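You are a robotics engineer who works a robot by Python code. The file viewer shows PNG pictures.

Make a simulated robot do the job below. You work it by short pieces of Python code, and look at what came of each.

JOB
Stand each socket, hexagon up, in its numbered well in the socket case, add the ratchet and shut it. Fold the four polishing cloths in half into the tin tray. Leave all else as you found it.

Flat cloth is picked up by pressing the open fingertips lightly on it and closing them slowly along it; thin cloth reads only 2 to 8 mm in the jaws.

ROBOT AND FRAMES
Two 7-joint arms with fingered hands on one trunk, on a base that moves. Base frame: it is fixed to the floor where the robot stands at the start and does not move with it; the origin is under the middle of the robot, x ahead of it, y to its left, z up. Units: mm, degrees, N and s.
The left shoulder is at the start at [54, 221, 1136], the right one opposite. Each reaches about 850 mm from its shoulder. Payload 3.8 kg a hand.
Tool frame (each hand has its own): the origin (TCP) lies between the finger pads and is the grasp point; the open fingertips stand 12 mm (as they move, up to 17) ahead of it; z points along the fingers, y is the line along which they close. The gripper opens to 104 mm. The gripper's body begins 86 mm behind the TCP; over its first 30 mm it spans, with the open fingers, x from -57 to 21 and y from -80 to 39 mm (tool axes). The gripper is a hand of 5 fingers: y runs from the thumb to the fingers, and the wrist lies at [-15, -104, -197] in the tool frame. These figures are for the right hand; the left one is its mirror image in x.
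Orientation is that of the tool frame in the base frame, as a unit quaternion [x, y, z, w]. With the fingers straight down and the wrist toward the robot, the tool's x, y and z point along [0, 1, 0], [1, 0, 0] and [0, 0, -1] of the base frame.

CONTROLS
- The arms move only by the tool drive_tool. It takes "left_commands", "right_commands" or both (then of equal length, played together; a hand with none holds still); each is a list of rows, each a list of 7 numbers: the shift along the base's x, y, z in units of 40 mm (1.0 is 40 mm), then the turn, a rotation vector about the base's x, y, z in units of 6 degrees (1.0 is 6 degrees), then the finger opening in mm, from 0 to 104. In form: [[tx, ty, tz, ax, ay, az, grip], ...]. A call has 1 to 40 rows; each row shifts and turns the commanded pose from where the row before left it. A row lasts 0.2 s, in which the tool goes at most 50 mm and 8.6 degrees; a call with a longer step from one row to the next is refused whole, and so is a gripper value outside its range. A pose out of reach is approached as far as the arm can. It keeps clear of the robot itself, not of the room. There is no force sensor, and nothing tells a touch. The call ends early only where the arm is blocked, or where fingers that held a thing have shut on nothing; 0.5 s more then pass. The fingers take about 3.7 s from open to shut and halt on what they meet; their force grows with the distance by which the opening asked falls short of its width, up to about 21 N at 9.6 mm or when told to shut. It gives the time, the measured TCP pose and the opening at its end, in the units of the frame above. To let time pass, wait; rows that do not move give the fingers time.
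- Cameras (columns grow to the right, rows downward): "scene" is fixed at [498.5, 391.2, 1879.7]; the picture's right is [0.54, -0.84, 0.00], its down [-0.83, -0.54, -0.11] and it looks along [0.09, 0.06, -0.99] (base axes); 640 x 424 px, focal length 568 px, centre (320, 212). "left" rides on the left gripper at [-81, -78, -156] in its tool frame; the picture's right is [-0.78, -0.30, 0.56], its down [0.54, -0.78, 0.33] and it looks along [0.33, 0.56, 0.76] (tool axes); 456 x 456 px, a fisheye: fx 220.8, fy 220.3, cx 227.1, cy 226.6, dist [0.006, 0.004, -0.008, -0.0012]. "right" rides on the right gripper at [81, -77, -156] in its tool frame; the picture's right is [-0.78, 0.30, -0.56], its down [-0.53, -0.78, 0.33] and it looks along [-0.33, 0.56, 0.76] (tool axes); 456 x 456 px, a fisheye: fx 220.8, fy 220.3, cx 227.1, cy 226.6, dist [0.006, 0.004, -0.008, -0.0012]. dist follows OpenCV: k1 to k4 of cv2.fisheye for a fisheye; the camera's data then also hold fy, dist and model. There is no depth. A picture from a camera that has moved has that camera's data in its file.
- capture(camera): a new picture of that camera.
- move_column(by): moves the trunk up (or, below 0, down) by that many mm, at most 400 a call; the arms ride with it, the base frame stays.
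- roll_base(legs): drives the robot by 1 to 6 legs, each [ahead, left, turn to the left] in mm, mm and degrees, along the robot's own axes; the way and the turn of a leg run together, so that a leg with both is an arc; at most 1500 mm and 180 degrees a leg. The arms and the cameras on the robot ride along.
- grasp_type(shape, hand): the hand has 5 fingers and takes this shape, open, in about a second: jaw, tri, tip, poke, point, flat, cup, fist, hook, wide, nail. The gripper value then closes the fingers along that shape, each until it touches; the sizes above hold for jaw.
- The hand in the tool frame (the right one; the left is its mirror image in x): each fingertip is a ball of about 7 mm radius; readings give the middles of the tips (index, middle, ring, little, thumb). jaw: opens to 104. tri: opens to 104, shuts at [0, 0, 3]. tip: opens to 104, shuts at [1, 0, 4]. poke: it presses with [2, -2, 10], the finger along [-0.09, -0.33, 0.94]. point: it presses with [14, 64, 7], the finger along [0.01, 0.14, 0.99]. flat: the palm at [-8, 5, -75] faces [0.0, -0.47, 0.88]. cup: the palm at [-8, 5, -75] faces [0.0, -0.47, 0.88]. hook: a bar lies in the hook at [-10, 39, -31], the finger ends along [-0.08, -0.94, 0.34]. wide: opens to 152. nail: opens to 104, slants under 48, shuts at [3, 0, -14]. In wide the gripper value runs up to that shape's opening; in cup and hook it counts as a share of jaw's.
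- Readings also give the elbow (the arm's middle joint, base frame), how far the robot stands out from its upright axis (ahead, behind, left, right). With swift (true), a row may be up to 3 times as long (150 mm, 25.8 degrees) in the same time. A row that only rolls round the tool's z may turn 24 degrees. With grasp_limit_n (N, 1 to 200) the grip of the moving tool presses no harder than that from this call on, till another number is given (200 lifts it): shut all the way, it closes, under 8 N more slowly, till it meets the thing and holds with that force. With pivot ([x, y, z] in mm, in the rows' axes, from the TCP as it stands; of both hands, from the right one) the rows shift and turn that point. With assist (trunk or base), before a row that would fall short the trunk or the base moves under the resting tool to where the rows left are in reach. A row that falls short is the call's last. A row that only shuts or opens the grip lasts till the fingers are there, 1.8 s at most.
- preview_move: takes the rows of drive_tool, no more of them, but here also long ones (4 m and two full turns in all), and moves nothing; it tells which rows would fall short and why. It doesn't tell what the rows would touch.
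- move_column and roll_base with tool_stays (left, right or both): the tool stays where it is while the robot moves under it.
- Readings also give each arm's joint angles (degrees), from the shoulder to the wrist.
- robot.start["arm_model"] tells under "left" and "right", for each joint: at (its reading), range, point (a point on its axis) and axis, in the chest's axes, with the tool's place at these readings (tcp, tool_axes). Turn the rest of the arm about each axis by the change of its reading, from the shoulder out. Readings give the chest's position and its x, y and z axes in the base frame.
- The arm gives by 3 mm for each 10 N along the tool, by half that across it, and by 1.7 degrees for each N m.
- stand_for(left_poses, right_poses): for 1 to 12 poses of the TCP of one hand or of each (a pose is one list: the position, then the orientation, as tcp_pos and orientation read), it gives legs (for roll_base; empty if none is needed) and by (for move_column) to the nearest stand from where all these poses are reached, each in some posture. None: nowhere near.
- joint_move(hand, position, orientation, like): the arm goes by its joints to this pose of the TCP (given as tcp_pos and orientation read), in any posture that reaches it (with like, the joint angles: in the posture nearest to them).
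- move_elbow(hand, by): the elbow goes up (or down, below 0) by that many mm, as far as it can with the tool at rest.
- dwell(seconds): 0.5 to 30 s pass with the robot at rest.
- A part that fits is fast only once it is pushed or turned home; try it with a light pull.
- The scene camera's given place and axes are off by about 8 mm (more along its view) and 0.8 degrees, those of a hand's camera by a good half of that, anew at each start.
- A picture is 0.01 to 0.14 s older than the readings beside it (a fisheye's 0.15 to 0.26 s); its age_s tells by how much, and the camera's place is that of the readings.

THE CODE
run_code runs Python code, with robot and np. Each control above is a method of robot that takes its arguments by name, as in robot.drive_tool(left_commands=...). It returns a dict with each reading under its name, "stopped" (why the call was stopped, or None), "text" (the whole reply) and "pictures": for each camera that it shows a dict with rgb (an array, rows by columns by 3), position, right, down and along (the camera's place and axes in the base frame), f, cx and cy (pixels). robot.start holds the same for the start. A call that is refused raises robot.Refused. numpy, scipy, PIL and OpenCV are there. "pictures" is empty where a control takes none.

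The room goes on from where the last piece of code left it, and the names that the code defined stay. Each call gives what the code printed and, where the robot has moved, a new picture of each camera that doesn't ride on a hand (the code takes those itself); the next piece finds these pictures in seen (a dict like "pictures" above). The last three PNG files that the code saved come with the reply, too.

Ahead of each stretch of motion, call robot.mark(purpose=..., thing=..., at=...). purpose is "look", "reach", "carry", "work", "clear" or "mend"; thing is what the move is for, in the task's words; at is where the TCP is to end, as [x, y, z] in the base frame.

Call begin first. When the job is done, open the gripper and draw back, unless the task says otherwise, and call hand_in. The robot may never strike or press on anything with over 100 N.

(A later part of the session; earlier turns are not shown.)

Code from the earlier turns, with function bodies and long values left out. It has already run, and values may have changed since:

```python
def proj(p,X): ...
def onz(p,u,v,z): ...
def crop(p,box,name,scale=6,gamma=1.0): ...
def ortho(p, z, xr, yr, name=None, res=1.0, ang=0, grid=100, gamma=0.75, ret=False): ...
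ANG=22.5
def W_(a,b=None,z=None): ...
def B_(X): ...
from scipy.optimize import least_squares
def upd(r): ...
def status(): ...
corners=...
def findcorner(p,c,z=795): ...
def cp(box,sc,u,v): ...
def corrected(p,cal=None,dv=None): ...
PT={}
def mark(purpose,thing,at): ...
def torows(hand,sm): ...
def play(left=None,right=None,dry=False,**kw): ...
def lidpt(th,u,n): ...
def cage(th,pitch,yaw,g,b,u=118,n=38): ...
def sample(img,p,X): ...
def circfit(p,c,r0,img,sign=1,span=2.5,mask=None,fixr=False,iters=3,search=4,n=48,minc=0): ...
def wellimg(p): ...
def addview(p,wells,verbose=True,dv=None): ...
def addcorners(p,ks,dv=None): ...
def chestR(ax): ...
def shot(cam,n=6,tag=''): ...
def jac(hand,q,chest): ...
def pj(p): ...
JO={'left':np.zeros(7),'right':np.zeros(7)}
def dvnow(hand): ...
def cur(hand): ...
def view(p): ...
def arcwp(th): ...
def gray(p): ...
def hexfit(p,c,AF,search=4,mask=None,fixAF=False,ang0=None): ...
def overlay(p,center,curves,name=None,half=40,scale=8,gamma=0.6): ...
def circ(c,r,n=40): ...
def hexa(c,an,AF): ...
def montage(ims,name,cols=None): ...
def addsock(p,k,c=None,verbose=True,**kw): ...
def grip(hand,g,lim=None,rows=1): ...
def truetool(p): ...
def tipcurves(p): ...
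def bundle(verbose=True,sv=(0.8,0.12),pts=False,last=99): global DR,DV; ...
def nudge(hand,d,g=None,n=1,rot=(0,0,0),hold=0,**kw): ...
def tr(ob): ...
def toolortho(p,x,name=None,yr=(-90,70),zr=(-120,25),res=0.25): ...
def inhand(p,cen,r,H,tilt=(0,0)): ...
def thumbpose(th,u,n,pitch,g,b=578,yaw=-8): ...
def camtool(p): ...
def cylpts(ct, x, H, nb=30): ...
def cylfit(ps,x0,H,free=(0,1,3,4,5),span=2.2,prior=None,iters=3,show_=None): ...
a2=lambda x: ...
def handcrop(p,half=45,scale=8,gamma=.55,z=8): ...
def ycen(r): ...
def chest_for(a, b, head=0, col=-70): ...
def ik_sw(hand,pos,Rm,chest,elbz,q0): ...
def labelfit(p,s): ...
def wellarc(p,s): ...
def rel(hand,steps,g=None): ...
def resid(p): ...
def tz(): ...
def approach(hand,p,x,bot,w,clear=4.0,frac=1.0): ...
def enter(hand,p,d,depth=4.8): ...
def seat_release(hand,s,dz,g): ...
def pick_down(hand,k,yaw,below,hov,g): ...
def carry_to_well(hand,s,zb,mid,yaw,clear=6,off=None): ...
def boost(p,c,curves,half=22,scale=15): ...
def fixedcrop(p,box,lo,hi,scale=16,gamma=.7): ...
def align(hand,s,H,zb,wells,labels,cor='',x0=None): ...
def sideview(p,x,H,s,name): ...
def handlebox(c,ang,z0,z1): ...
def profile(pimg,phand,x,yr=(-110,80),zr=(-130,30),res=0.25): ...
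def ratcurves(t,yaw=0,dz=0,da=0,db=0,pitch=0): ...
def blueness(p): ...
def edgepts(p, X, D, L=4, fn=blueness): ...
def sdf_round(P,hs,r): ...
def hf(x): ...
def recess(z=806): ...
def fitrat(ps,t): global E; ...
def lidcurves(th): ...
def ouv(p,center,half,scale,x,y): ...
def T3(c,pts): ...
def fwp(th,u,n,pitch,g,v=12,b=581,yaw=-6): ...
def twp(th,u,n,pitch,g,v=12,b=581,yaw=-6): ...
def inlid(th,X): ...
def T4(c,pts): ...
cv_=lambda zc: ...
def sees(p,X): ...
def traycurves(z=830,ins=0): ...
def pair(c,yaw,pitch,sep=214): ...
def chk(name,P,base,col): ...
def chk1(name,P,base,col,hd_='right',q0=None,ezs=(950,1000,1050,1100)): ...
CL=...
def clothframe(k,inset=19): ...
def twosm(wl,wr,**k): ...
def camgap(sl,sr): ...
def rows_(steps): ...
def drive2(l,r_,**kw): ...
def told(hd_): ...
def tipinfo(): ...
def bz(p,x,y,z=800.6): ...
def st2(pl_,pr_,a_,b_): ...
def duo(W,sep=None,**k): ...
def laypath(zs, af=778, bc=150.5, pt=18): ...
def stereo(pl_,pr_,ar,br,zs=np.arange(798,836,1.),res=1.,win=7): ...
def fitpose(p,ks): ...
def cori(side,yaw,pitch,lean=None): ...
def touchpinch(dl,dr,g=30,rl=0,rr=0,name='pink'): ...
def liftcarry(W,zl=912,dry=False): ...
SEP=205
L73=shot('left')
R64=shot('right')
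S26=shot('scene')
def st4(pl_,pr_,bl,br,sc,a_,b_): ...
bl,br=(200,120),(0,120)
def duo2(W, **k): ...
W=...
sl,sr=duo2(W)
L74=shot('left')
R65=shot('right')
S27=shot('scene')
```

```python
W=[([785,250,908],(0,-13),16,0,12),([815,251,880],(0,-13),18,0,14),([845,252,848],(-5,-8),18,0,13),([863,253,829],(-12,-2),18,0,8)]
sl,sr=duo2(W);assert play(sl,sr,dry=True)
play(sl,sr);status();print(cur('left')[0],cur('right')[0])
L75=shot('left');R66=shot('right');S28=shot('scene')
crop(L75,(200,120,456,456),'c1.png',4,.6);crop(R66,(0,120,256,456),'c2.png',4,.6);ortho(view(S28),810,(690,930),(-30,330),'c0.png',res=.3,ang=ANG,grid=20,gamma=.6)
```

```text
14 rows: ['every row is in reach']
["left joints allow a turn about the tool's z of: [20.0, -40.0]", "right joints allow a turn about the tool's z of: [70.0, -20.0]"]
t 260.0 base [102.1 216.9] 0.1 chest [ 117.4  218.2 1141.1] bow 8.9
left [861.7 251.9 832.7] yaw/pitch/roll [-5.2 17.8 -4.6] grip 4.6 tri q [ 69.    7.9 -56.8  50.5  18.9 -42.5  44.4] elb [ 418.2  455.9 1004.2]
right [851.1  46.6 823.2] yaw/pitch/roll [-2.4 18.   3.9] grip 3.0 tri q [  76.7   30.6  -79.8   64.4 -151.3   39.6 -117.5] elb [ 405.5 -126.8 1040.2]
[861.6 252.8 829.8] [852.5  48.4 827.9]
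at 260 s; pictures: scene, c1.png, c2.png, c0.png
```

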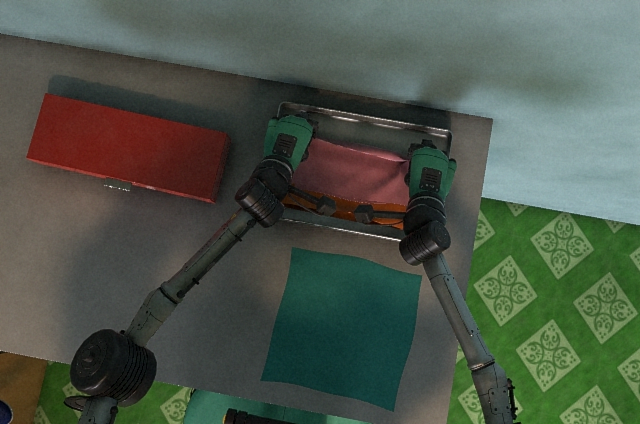

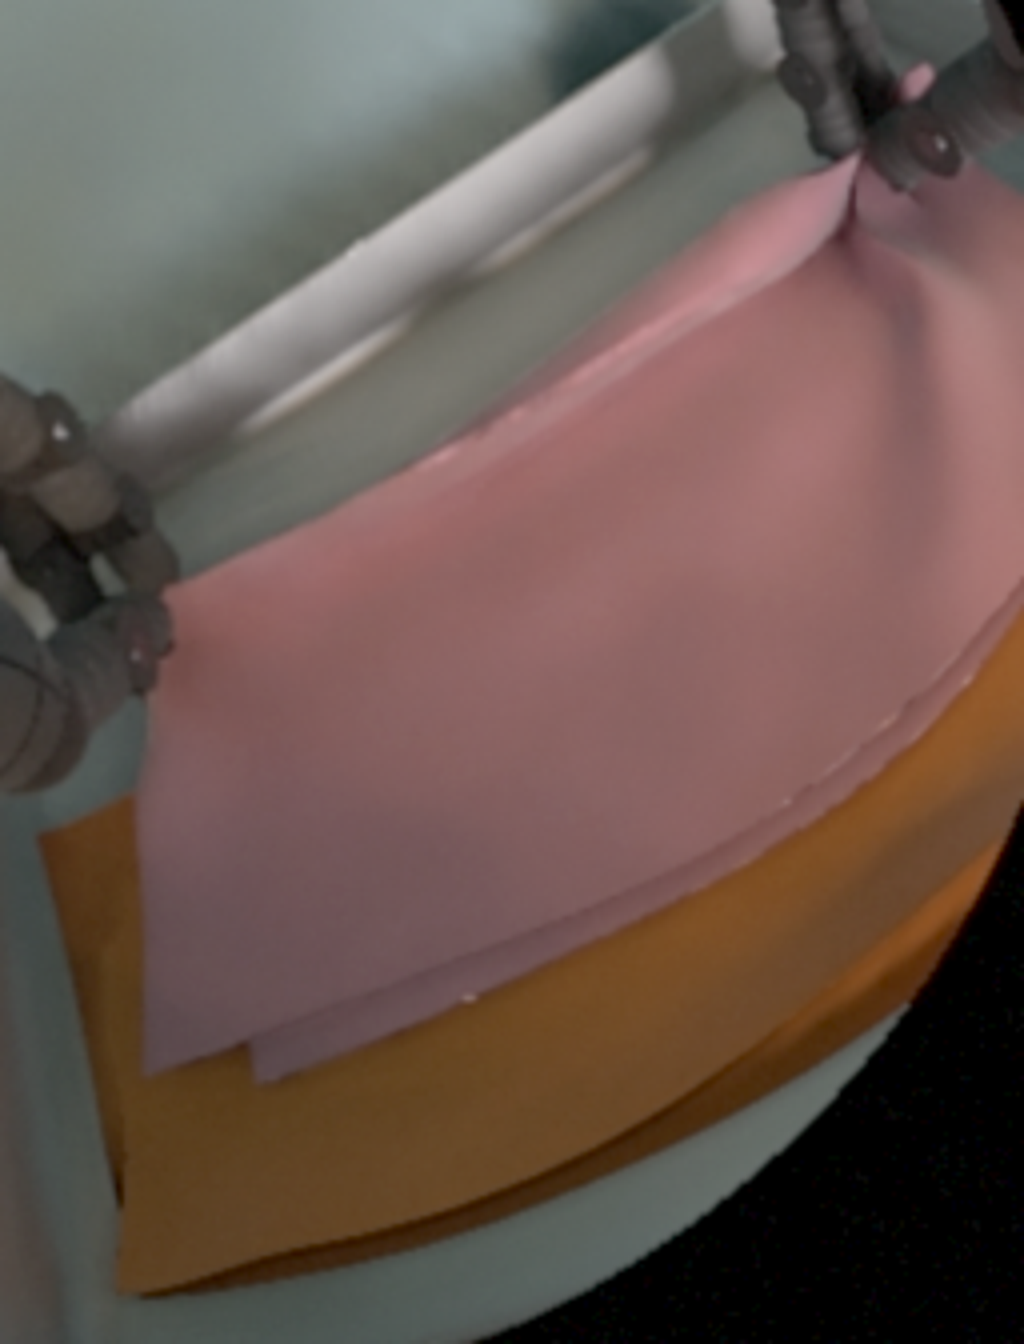

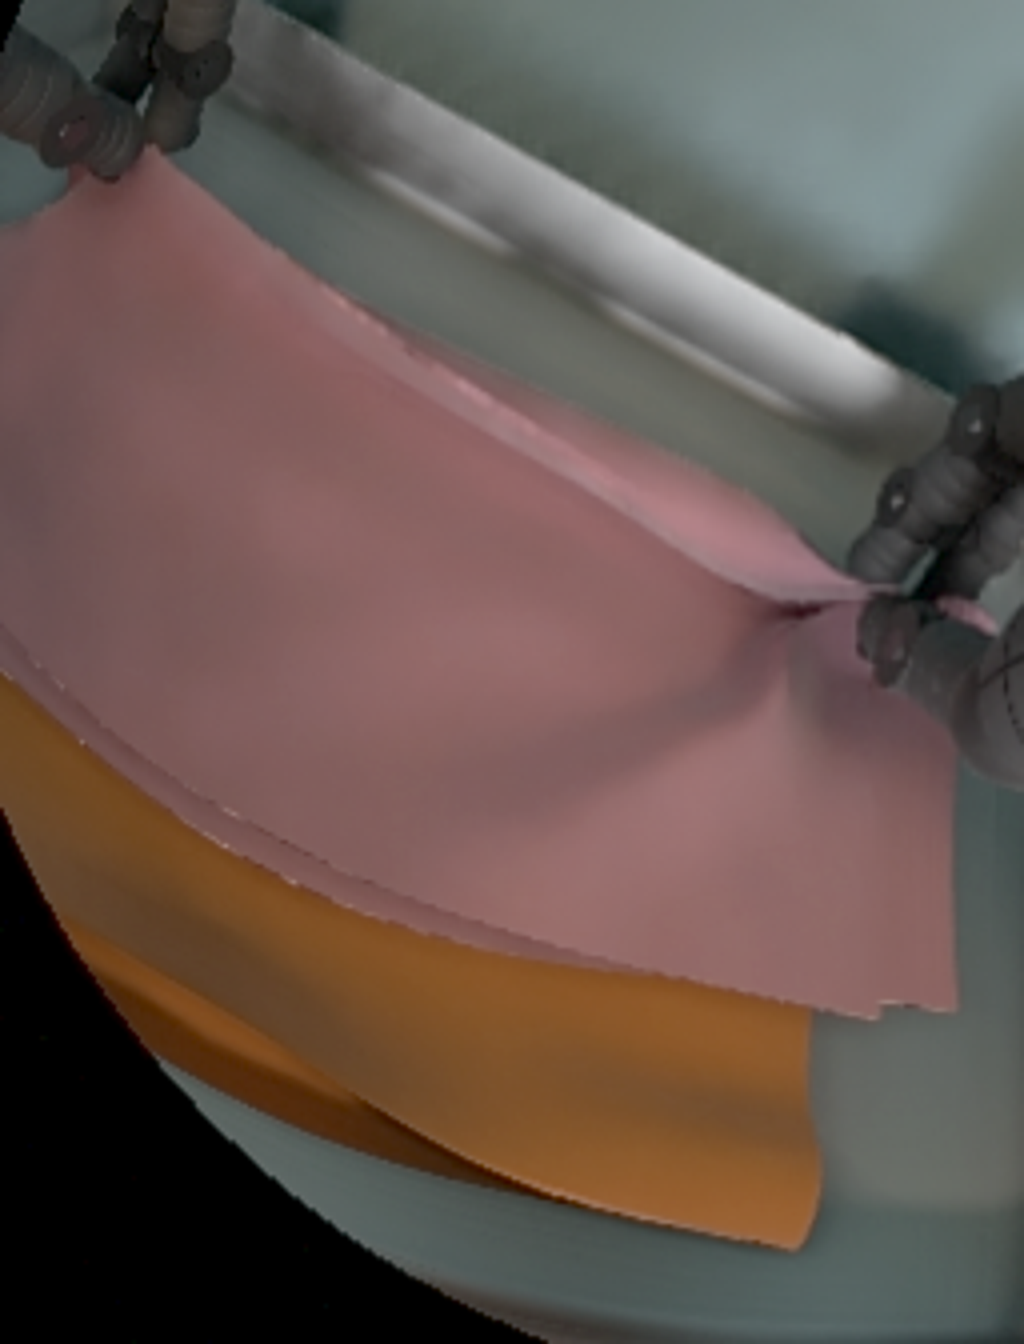

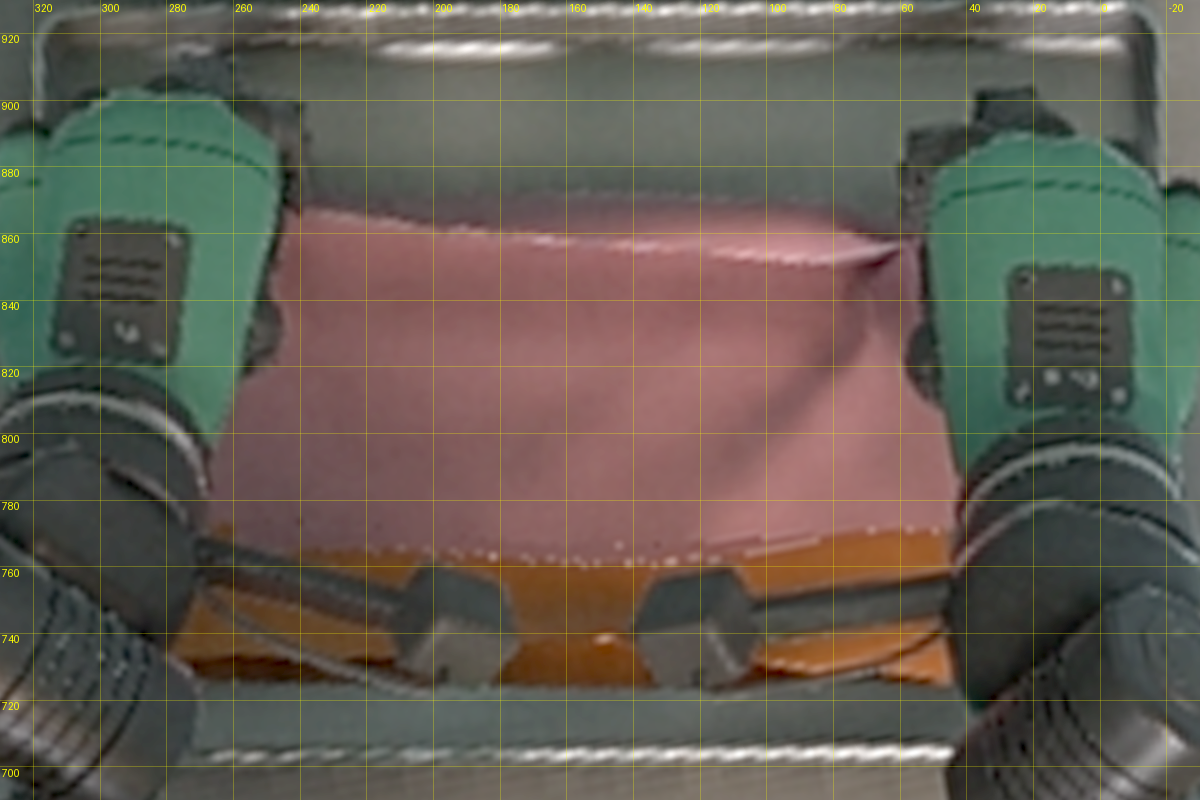

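```python
def b4(p,box,x,y,z): return np.round(B_(onz(view(p),*cp(box,4,x,y),z)),1)
print('L top',b4(L75,bl,143,1076,812),'L bottom',b4(L75,bl,258,1086,809),'R top',b4(R66,br,878,1020,806),'R bottom',b4(R66,br,958,1010,803))
mark('clear','pink polishing cloth',[872,253,862])
l=[((2,0,-2),28),((4,0,-1),28),((4,0,0),28),((3,0,0),28),((2,0,2),28),((1,0,7),28),((0,0,12),28),((-3,0,14),28)]
r_=[((2,0,-2),28),((5,0,-2),28),((6,0,0),28),((7,0,0),28),((6,0,2),28),((3,0,7),28),((0,0,14),28),((-3,0,16),28)]
drive2(l,r_);status()
L76=shot('left');R67=shot('right');S29=shot('scene')
crop(L76,(200,120,456,456),'d1.png',4,.6);crop(R67,(0,120,256,456),'d2.png',4,.6);ortho(view(S29),810,(690,930),(-30,330),'d0.png',res=.3,ang=ANG,grid=20,gamma=.6)
```

```text
L top [772.6 281.8 812. ] L bottom [764.4 261.3 809. ] R top [770.9  32.4 806. ] R bottom [777.   11.4 803. ]
t 262.1 base [102. 217.] 0.1 chest [ 117.5  218.  1141.4] bow 8.9
left [874.2 252.6 864. ] yaw/pitch/roll [-5.  17.8 -4.4] grip 29.4 tri q [ 73.3   7.  -57.4  47.8  23.  -43.7  41.9] elb [ 426.9  451.  1023.9]
right [876.8  45.7 857.9] yaw/pitch/roll [-2.4 18.   3.9] grip 28.3 tri q [  81.3   27.   -79.8   57.3 -144.    39.2 -124.6] elb [ 418.8 -109.8 1058. ]
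at 262 s; pictures: scene, d1.png, d2.png, d0.png
```

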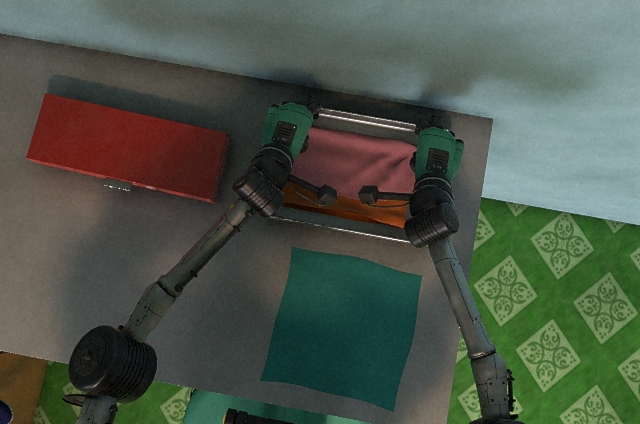

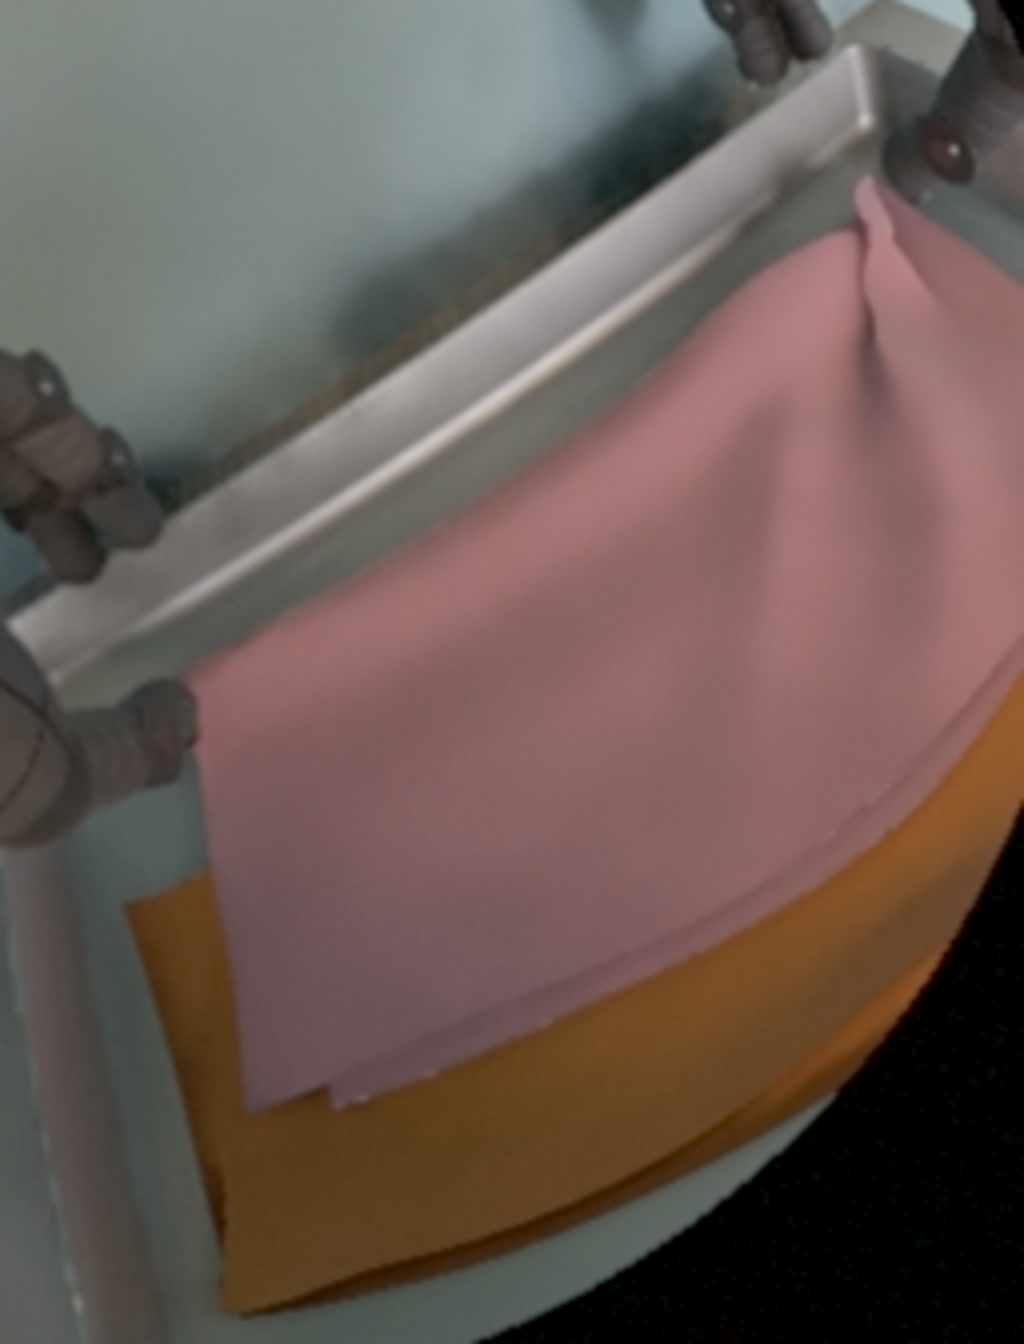

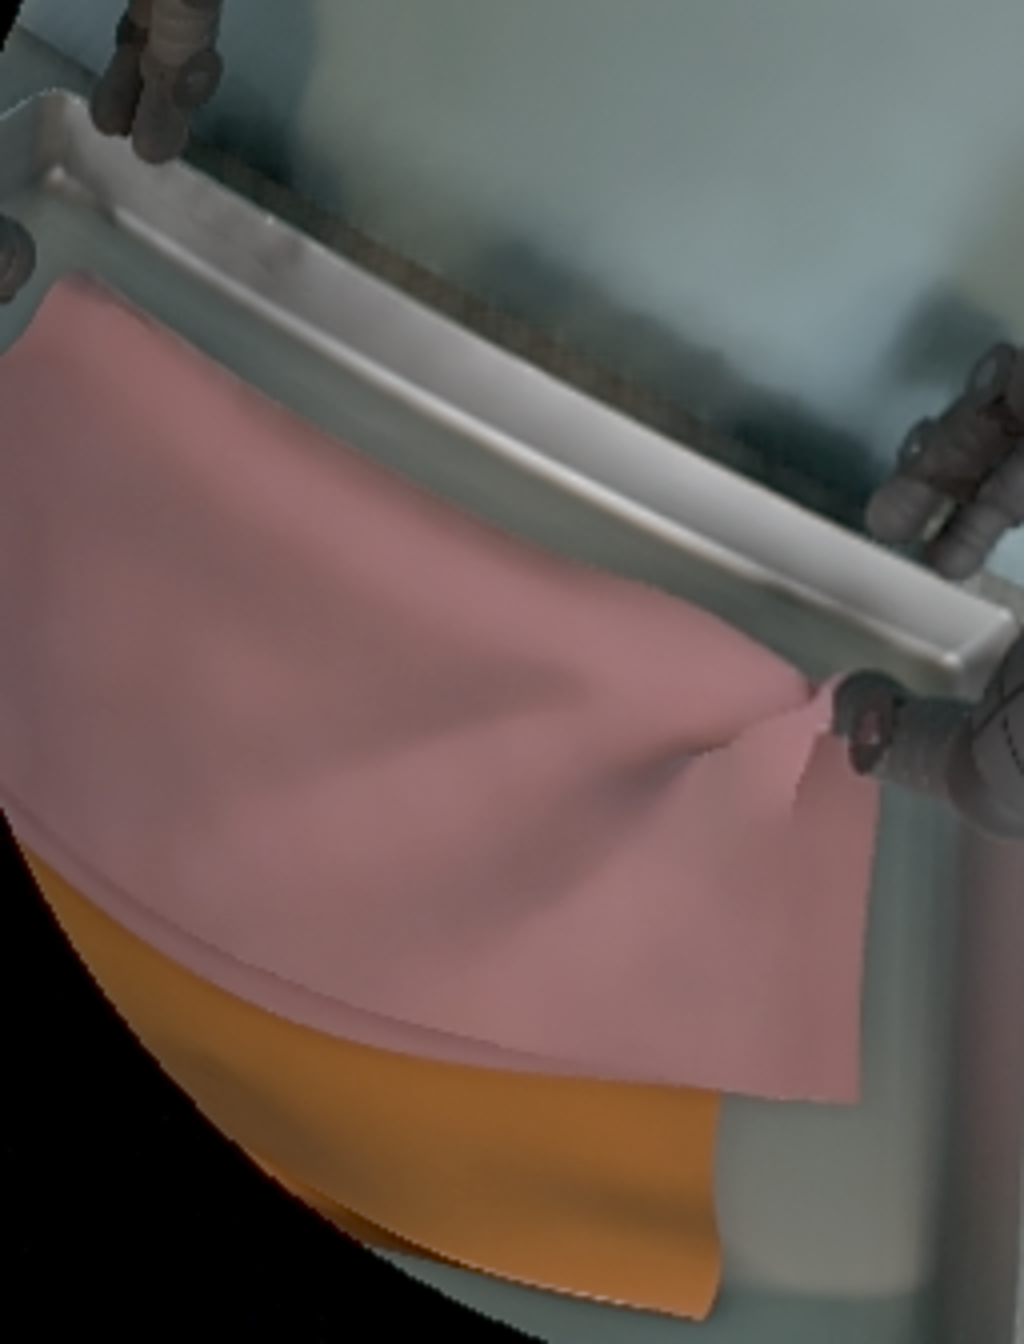

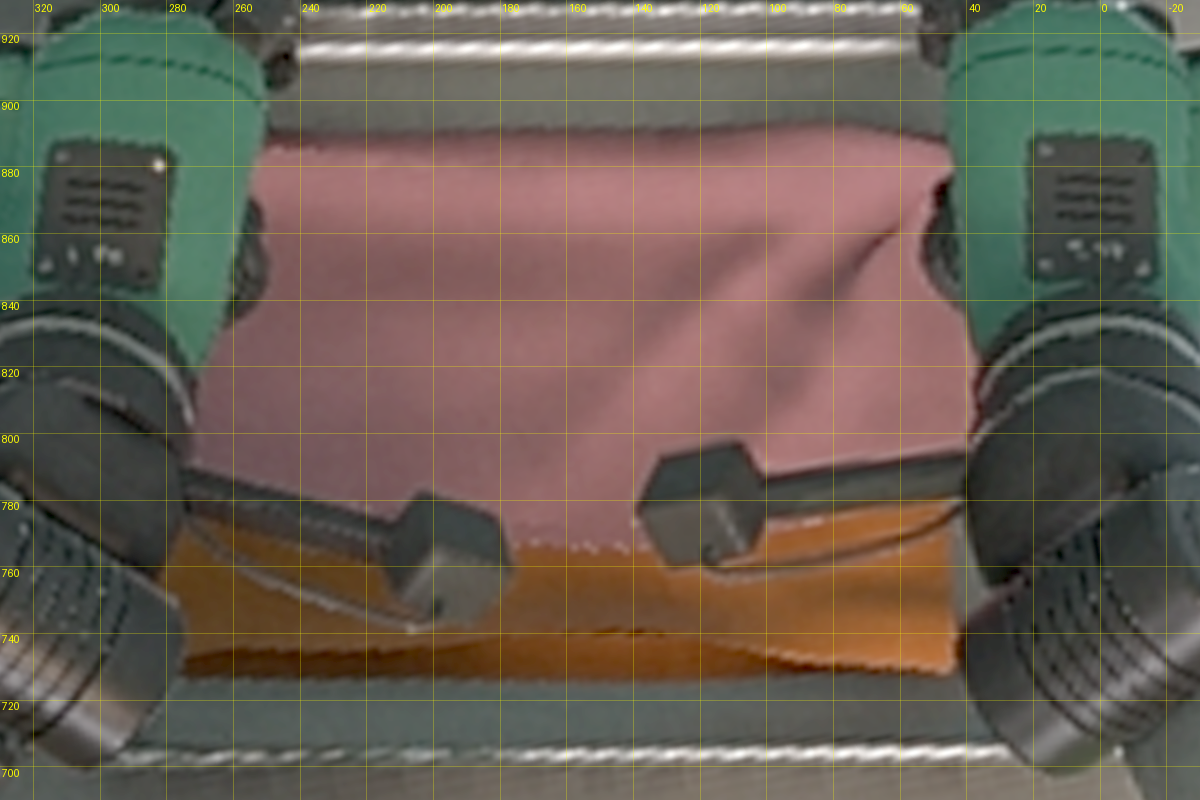

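```python
CL['green']=dict(L=(521.6,246.8),R=(511.8,-7.6))
c,yw,SEP=clothframe('green',23.5);print(c,yw,SEP)
G=40
W=[([820,147,882],-2,15,G,28),([640,128,885],yw,6,G,38),([c[0]+8,c[1],852],yw,.8,G,32),([*c,826],yw,.8,G,16)]
sl,sr=duo(W);print(camgap(sl,sr))
assert play(sl,sr,dry=True)
mark('reach','green polishing cloth',[c[0]+4,c[1]+SEP/2,811])
play(sl,sr);status();tipinfo()
L77=shot('left');R68=shot('right');S30=shot('scene')
fitpose(L77,'g_fr g_nl');fitpose(R68,'g_fl g_nr');print(cur('left')[0],cur('right')[0],pair([*c,826],yw,.8,SEP)['left'][0],pair([*c,826],yw,.8,SEP)['right'][0])
ortho(view(S30),810,(690,930),(-30,330),'e0.png',res=.3,ang=ANG,grid=20,gamma=.6)
montage([ortho(view(p),800.6,(380,670),(-20,270),None,res=.4,ang=ANG,grid=20,gamma=.6) for p in(L77,R68)],'e1.png')
```

```text
[516.7 119.6] -2.206057947366692 207.58868788695227
[67. 67. 67. 67. 67. 67. 67. 67. 68. 68. 68. 68. 68. 68. 68.]
15 rows: ['every row is in reach']
["left joints allow a turn about the tool's z of: [240.0, -30.0]", "right joints allow a turn about the tool's z of: [300.0, -40.0]"]
t 265.3 base [102.1 216.9] 0.1 chest [ 117.2  217.9 1141.7] bow 8.8
left [521.2 222.4 828.9] yaw/pitch/roll [-2.6  1.3 -5.2] grip 40.1 tri q [ 46.9  30.9 -64.9 126.4  14.6 -92.3  71.2] elb [328.8 566.3 936. ]
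right [511.5  14.5 821.5] yaw/pitch/roll [-1.6  0.8  3.7] grip 39.0 tri q [  66.6   78.1  -83.6  139.  -150.2   62.9 -101.5] elb [ 234.  -282.1 1091.1]
left told [521.2 222.4 828.9] grip 40.1 [[-9.0, 26.3, 4.0], [7.4, 26.8, 4.4], [0.5, -27.4, 2.8]]
right told [511.5  14.5 821.5] grip 39.0 [[8.9, 26.9, 4.4], [-7.8, 26.2, 4.4], [0.3, -27.7, 3.1]]
left 186 [('g_fr', [-1.1, 3.1]), ('g_nl', [0.8, -0.1])]
right 187 [('g_fl', [-2.7, -1.4]), ('g_nr', [0.6, 2.1])]
[522.7 222.5 827.2] [511.8  16.1 823.9] [520.7 223.3 826. ] [512.7  15.9 826. ]
at 265 s; pictures: scene, e0.png, e1.png
```

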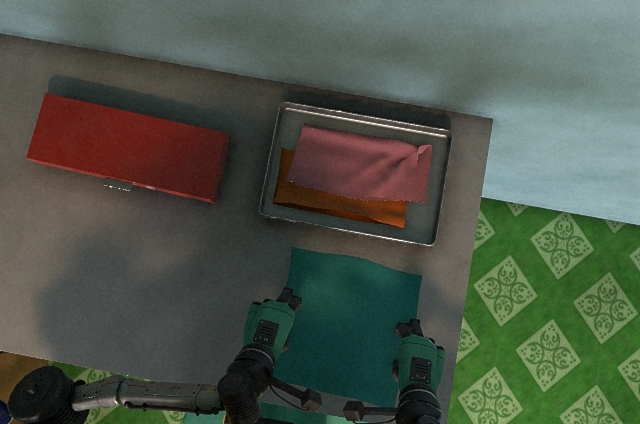

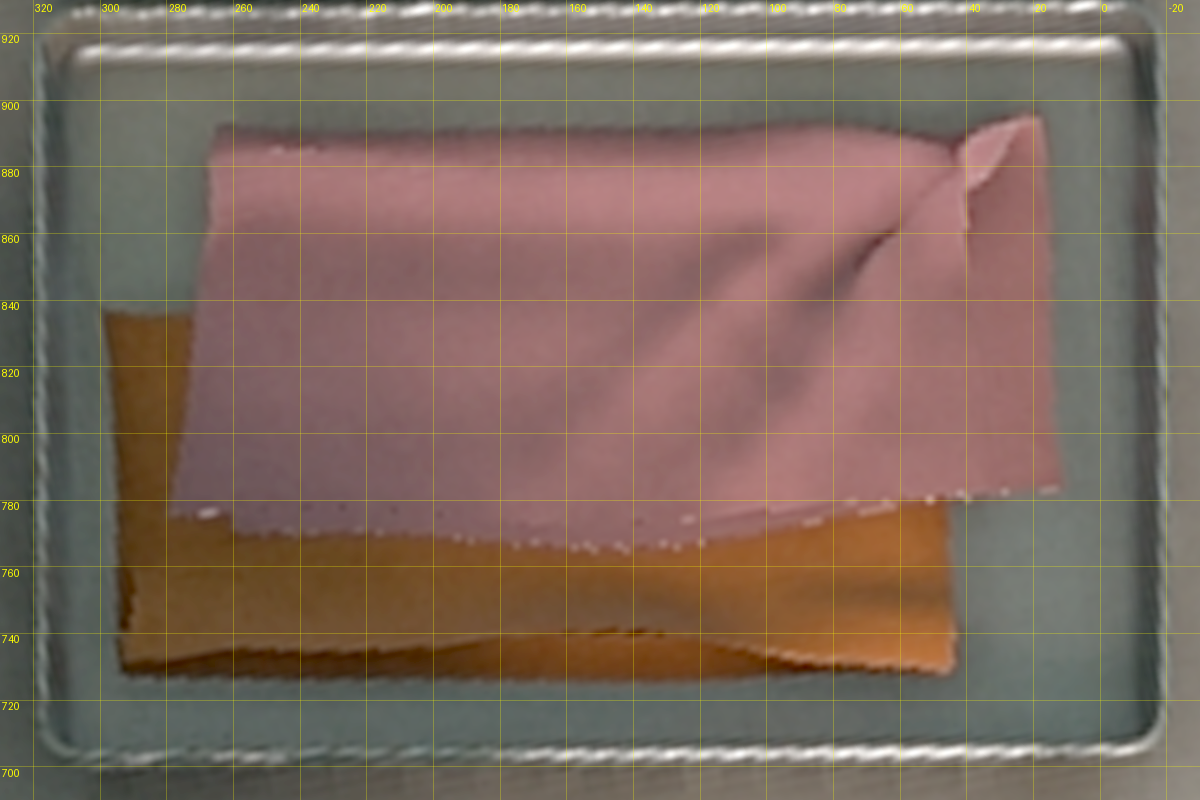

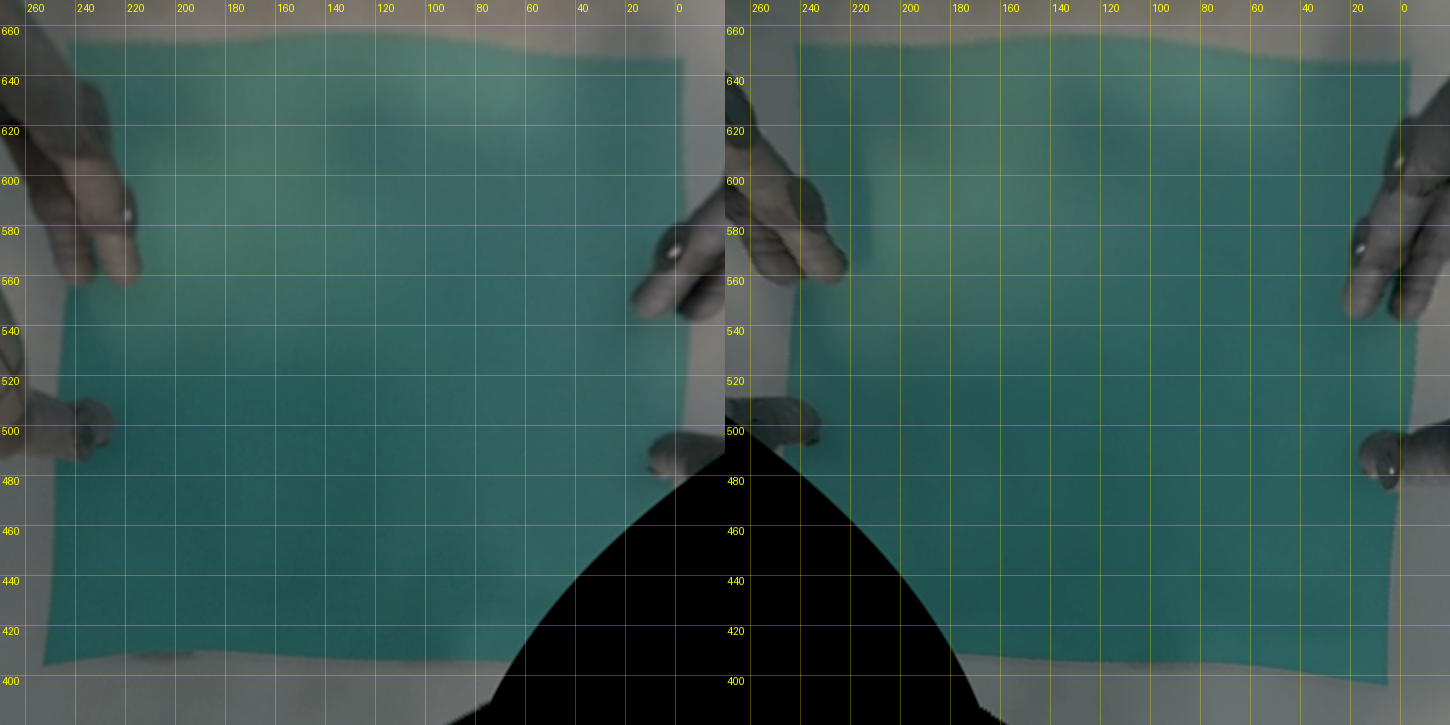

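```python
def posefit(p,ks):
    q=view(p);ob=[]
    for k in ks.split():
        c=corners[k];cc=findcorner(q,(*PT[k][:2],c[2],c[3]),800.6)
        if cc is not None and np.all(np.isfinite(cc)) and np.linalg.norm(cc-PT[k][:2])<9: ob.append((PT[k],proj(q,W_(cc[0],cc[1],800.6))))
    d0=pj(p)@JO[p['cam']]
    f=lambda x:np.r_[np.concatenate([(proj(corrected(p,dv=d0+x),W_(X))-uv)/.3 for X,uv in ob]),x/np.array([2,2,2,.2,.2,.2])]
    x=least_squares(f,np.zeros(6)).x;DV[p['id']]=d0+x;DR[p['id']]=x
    t,Rm=truetool(p);print(p['cam'],len(ob),'true',t,'res',B_(x[:3]),B_(x[3:]),[np.round(t+Rm@p['tips'][i],1) for i in(0,1,4)]);return t
tl=posefit(L77,'g_fr g_nl');tr_=posefit(R68,'g_fl g_nr')
```

```text
left 2 true [522.1 221.5 828.9] res [-0.5 -1.   1.7] [-0.  -0.  -0.1] [array([548.1, 211.2, 826.4]), array([549.3, 227.5, 824.6]), array([494.8, 222.8, 825.4])]
right 2 true [511.7  15.2 826.1] res [-0.1 -0.9  2.3] [ 0.  -0.   0.1] [array([538.9,  23.6, 822.8]), array([537.8,   7. , 821.6]), array([484.1,  16.5, 822.7])]
at 265 s; pictures: none, as the robot has not moved
```

```python
touchpinch((-1.2,1,-20.2),(.5,0,-17.3),g=40,rl=0,rr=-.4,name='green')
L78=shot('left');R69=shot('right')
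for p in(L78,R69):
    t,Rm=truetool(p);print(p['cam'],t,[np.round(t+Rm@p['tips'][i],1) for i in(0,1,4)])
montage([ortho(view(p),798.6,(380,670),(-20,270),None,res=.4,ang=ANG,grid=20,gamma=.6) for p in(L78,R69)],'f1.png')
montage([handcrop(L78,half=60,scale=6),handcrop(R69,half=60,scale=6),overlay(view(R69),cur('left')[0],[],half=40,scale=9),overlay(view(L78),cur('right')[0],[],half=40,scale=9)],'f2.png',cols=2)
```

```text
left told [519.6 223.1 814.9] grip 40.7 [[-9.0, 26.3, 4.0], [8.4, 26.7, 3.2], [0.5, -27.4, 2.8]]
right told [511.2  14.5 809.4] grip 41.4 [[8.9, 26.9, 4.4], [-9.0, 27.3, 2.5], [0.3, -27.7, 3.1]]
short of the aim [-0.3 -0.3  6.2] [-0.8  0.   5.2]
left told [520.6 223.3 813.7] grip 6.5 [[-8.1, 9.8, 3.3], [9.2, 4.7, 0.4], [-2.3, 0.9, -1.4]]
right told [514.   14.7 808.2] grip 9.9 [[8.4, 10.2, 2.8], [-9.0, 10.0, 2.5], [1.2, -1.7, -1.0]]
t 269.3 base [102.1 217. ] 0.1 chest [ 116.5  218.6 1141.9] bow 8.8
left [520.6 223.3 813.7] yaw/pitch/roll [-2.6  1.6 -5.6] grip 6.5 tri q [ 45.3  31.6 -65.7 125.4  12.7 -89.6  71.6] elb [321.5 570.2 931.7]
right [514.   14.7 808.2] yaw/pitch/roll [-1.6  1.3  3.7] grip 9.9 tri q [  64.9   77.   -84.4  137.5 -153.5   61.6 -100.3] elb [ 236.5 -280.9 1085.9]
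left [522.  223.5 812. ] [array([531.5, 214.7, 809.8]), array([527.1, 232.4, 810.9]), array([522.8, 221.3, 813.6])]
right [514.4  16.3 810.6] [array([524.9,  24.6, 808.7]), array([524.2,   7.2, 807.7]), array([512.7,  17.5, 811.7])]
at 270 s; pictures: scene, f1.png, f2.png
```

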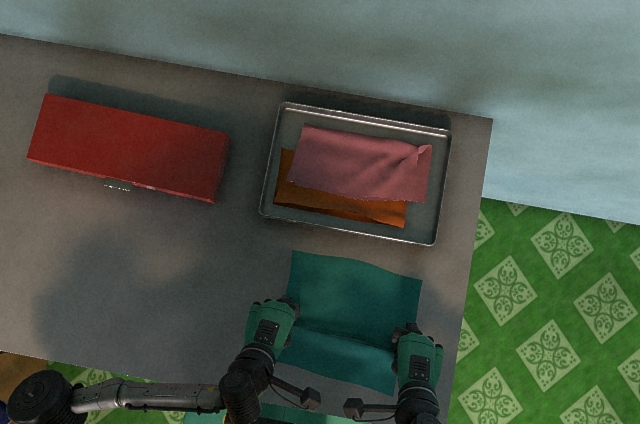

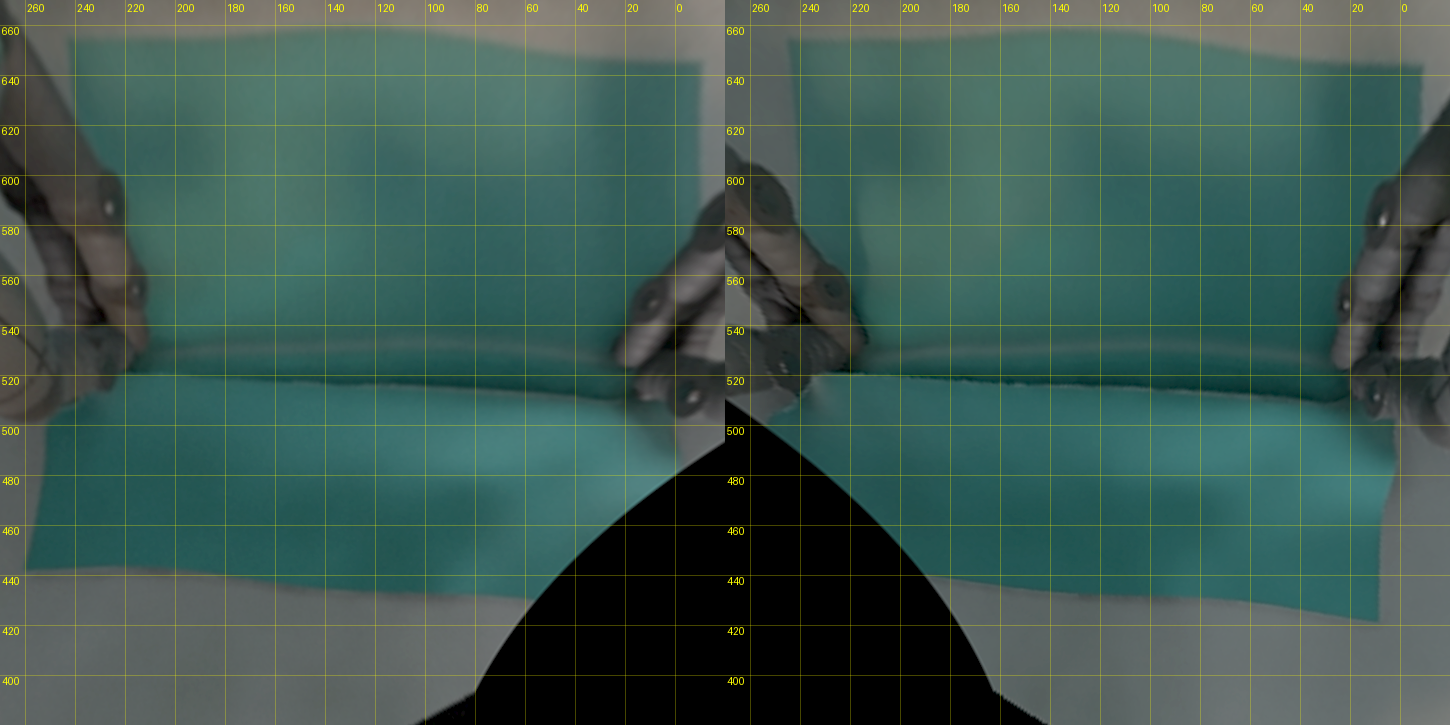

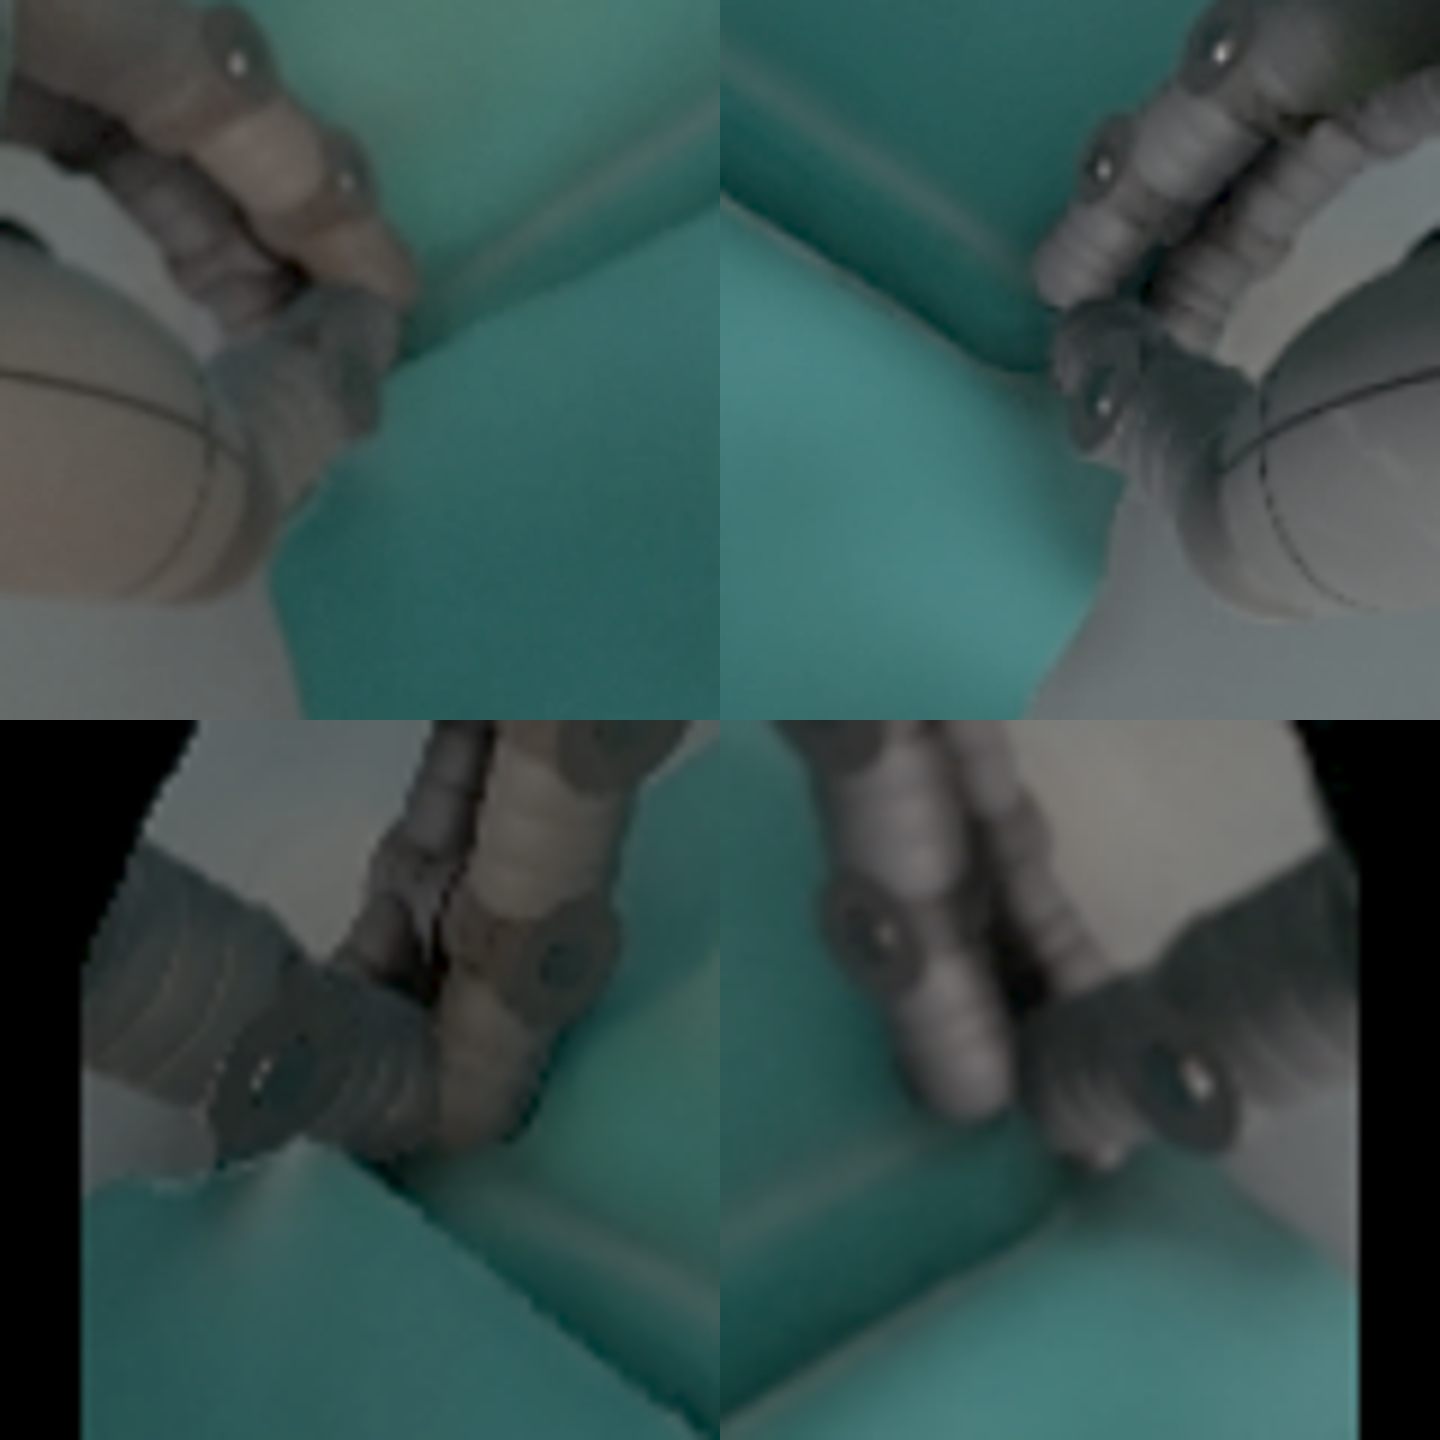

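```python
st=[((0,0,6),0),((0,0,6),0),((0,0,6),0),((0,0,3),0)]
drive2(st,st);tipinfo()
L79=shot('left');R70=shot('right');S31=shot('scene')
montage([ortho(view(p),798.6,(380,670),(-20,270),None,res=.4,ang=ANG,grid=20,gamma=.6) for p in(L79,R70)],'g1.png')
montage([handcrop(L79,half=60,scale=6),handcrop(R70,half=60,scale=6),overlay(view(R70),cur('left')[0],[],half=40,scale=9),overlay(view(L79),cur('right')[0],[],half=40,scale=9)],'g2.png',cols=2)
```

```text
left told [520.1 223.8 829.5] grip 0.9 [[-9.6, 8.1, 5.2], [9.7, 1.1, 2.2], [-1.5, -0.2, -1.5]]
right told [511.7  14.3 824.7] grip 2.9 [[8.6, 7.1, 2.8], [-10.4, 4.7, 2.2], [1.3, 2.9, -0.9]]
at 272 s; pictures: scene, g1.png, g2.png
```

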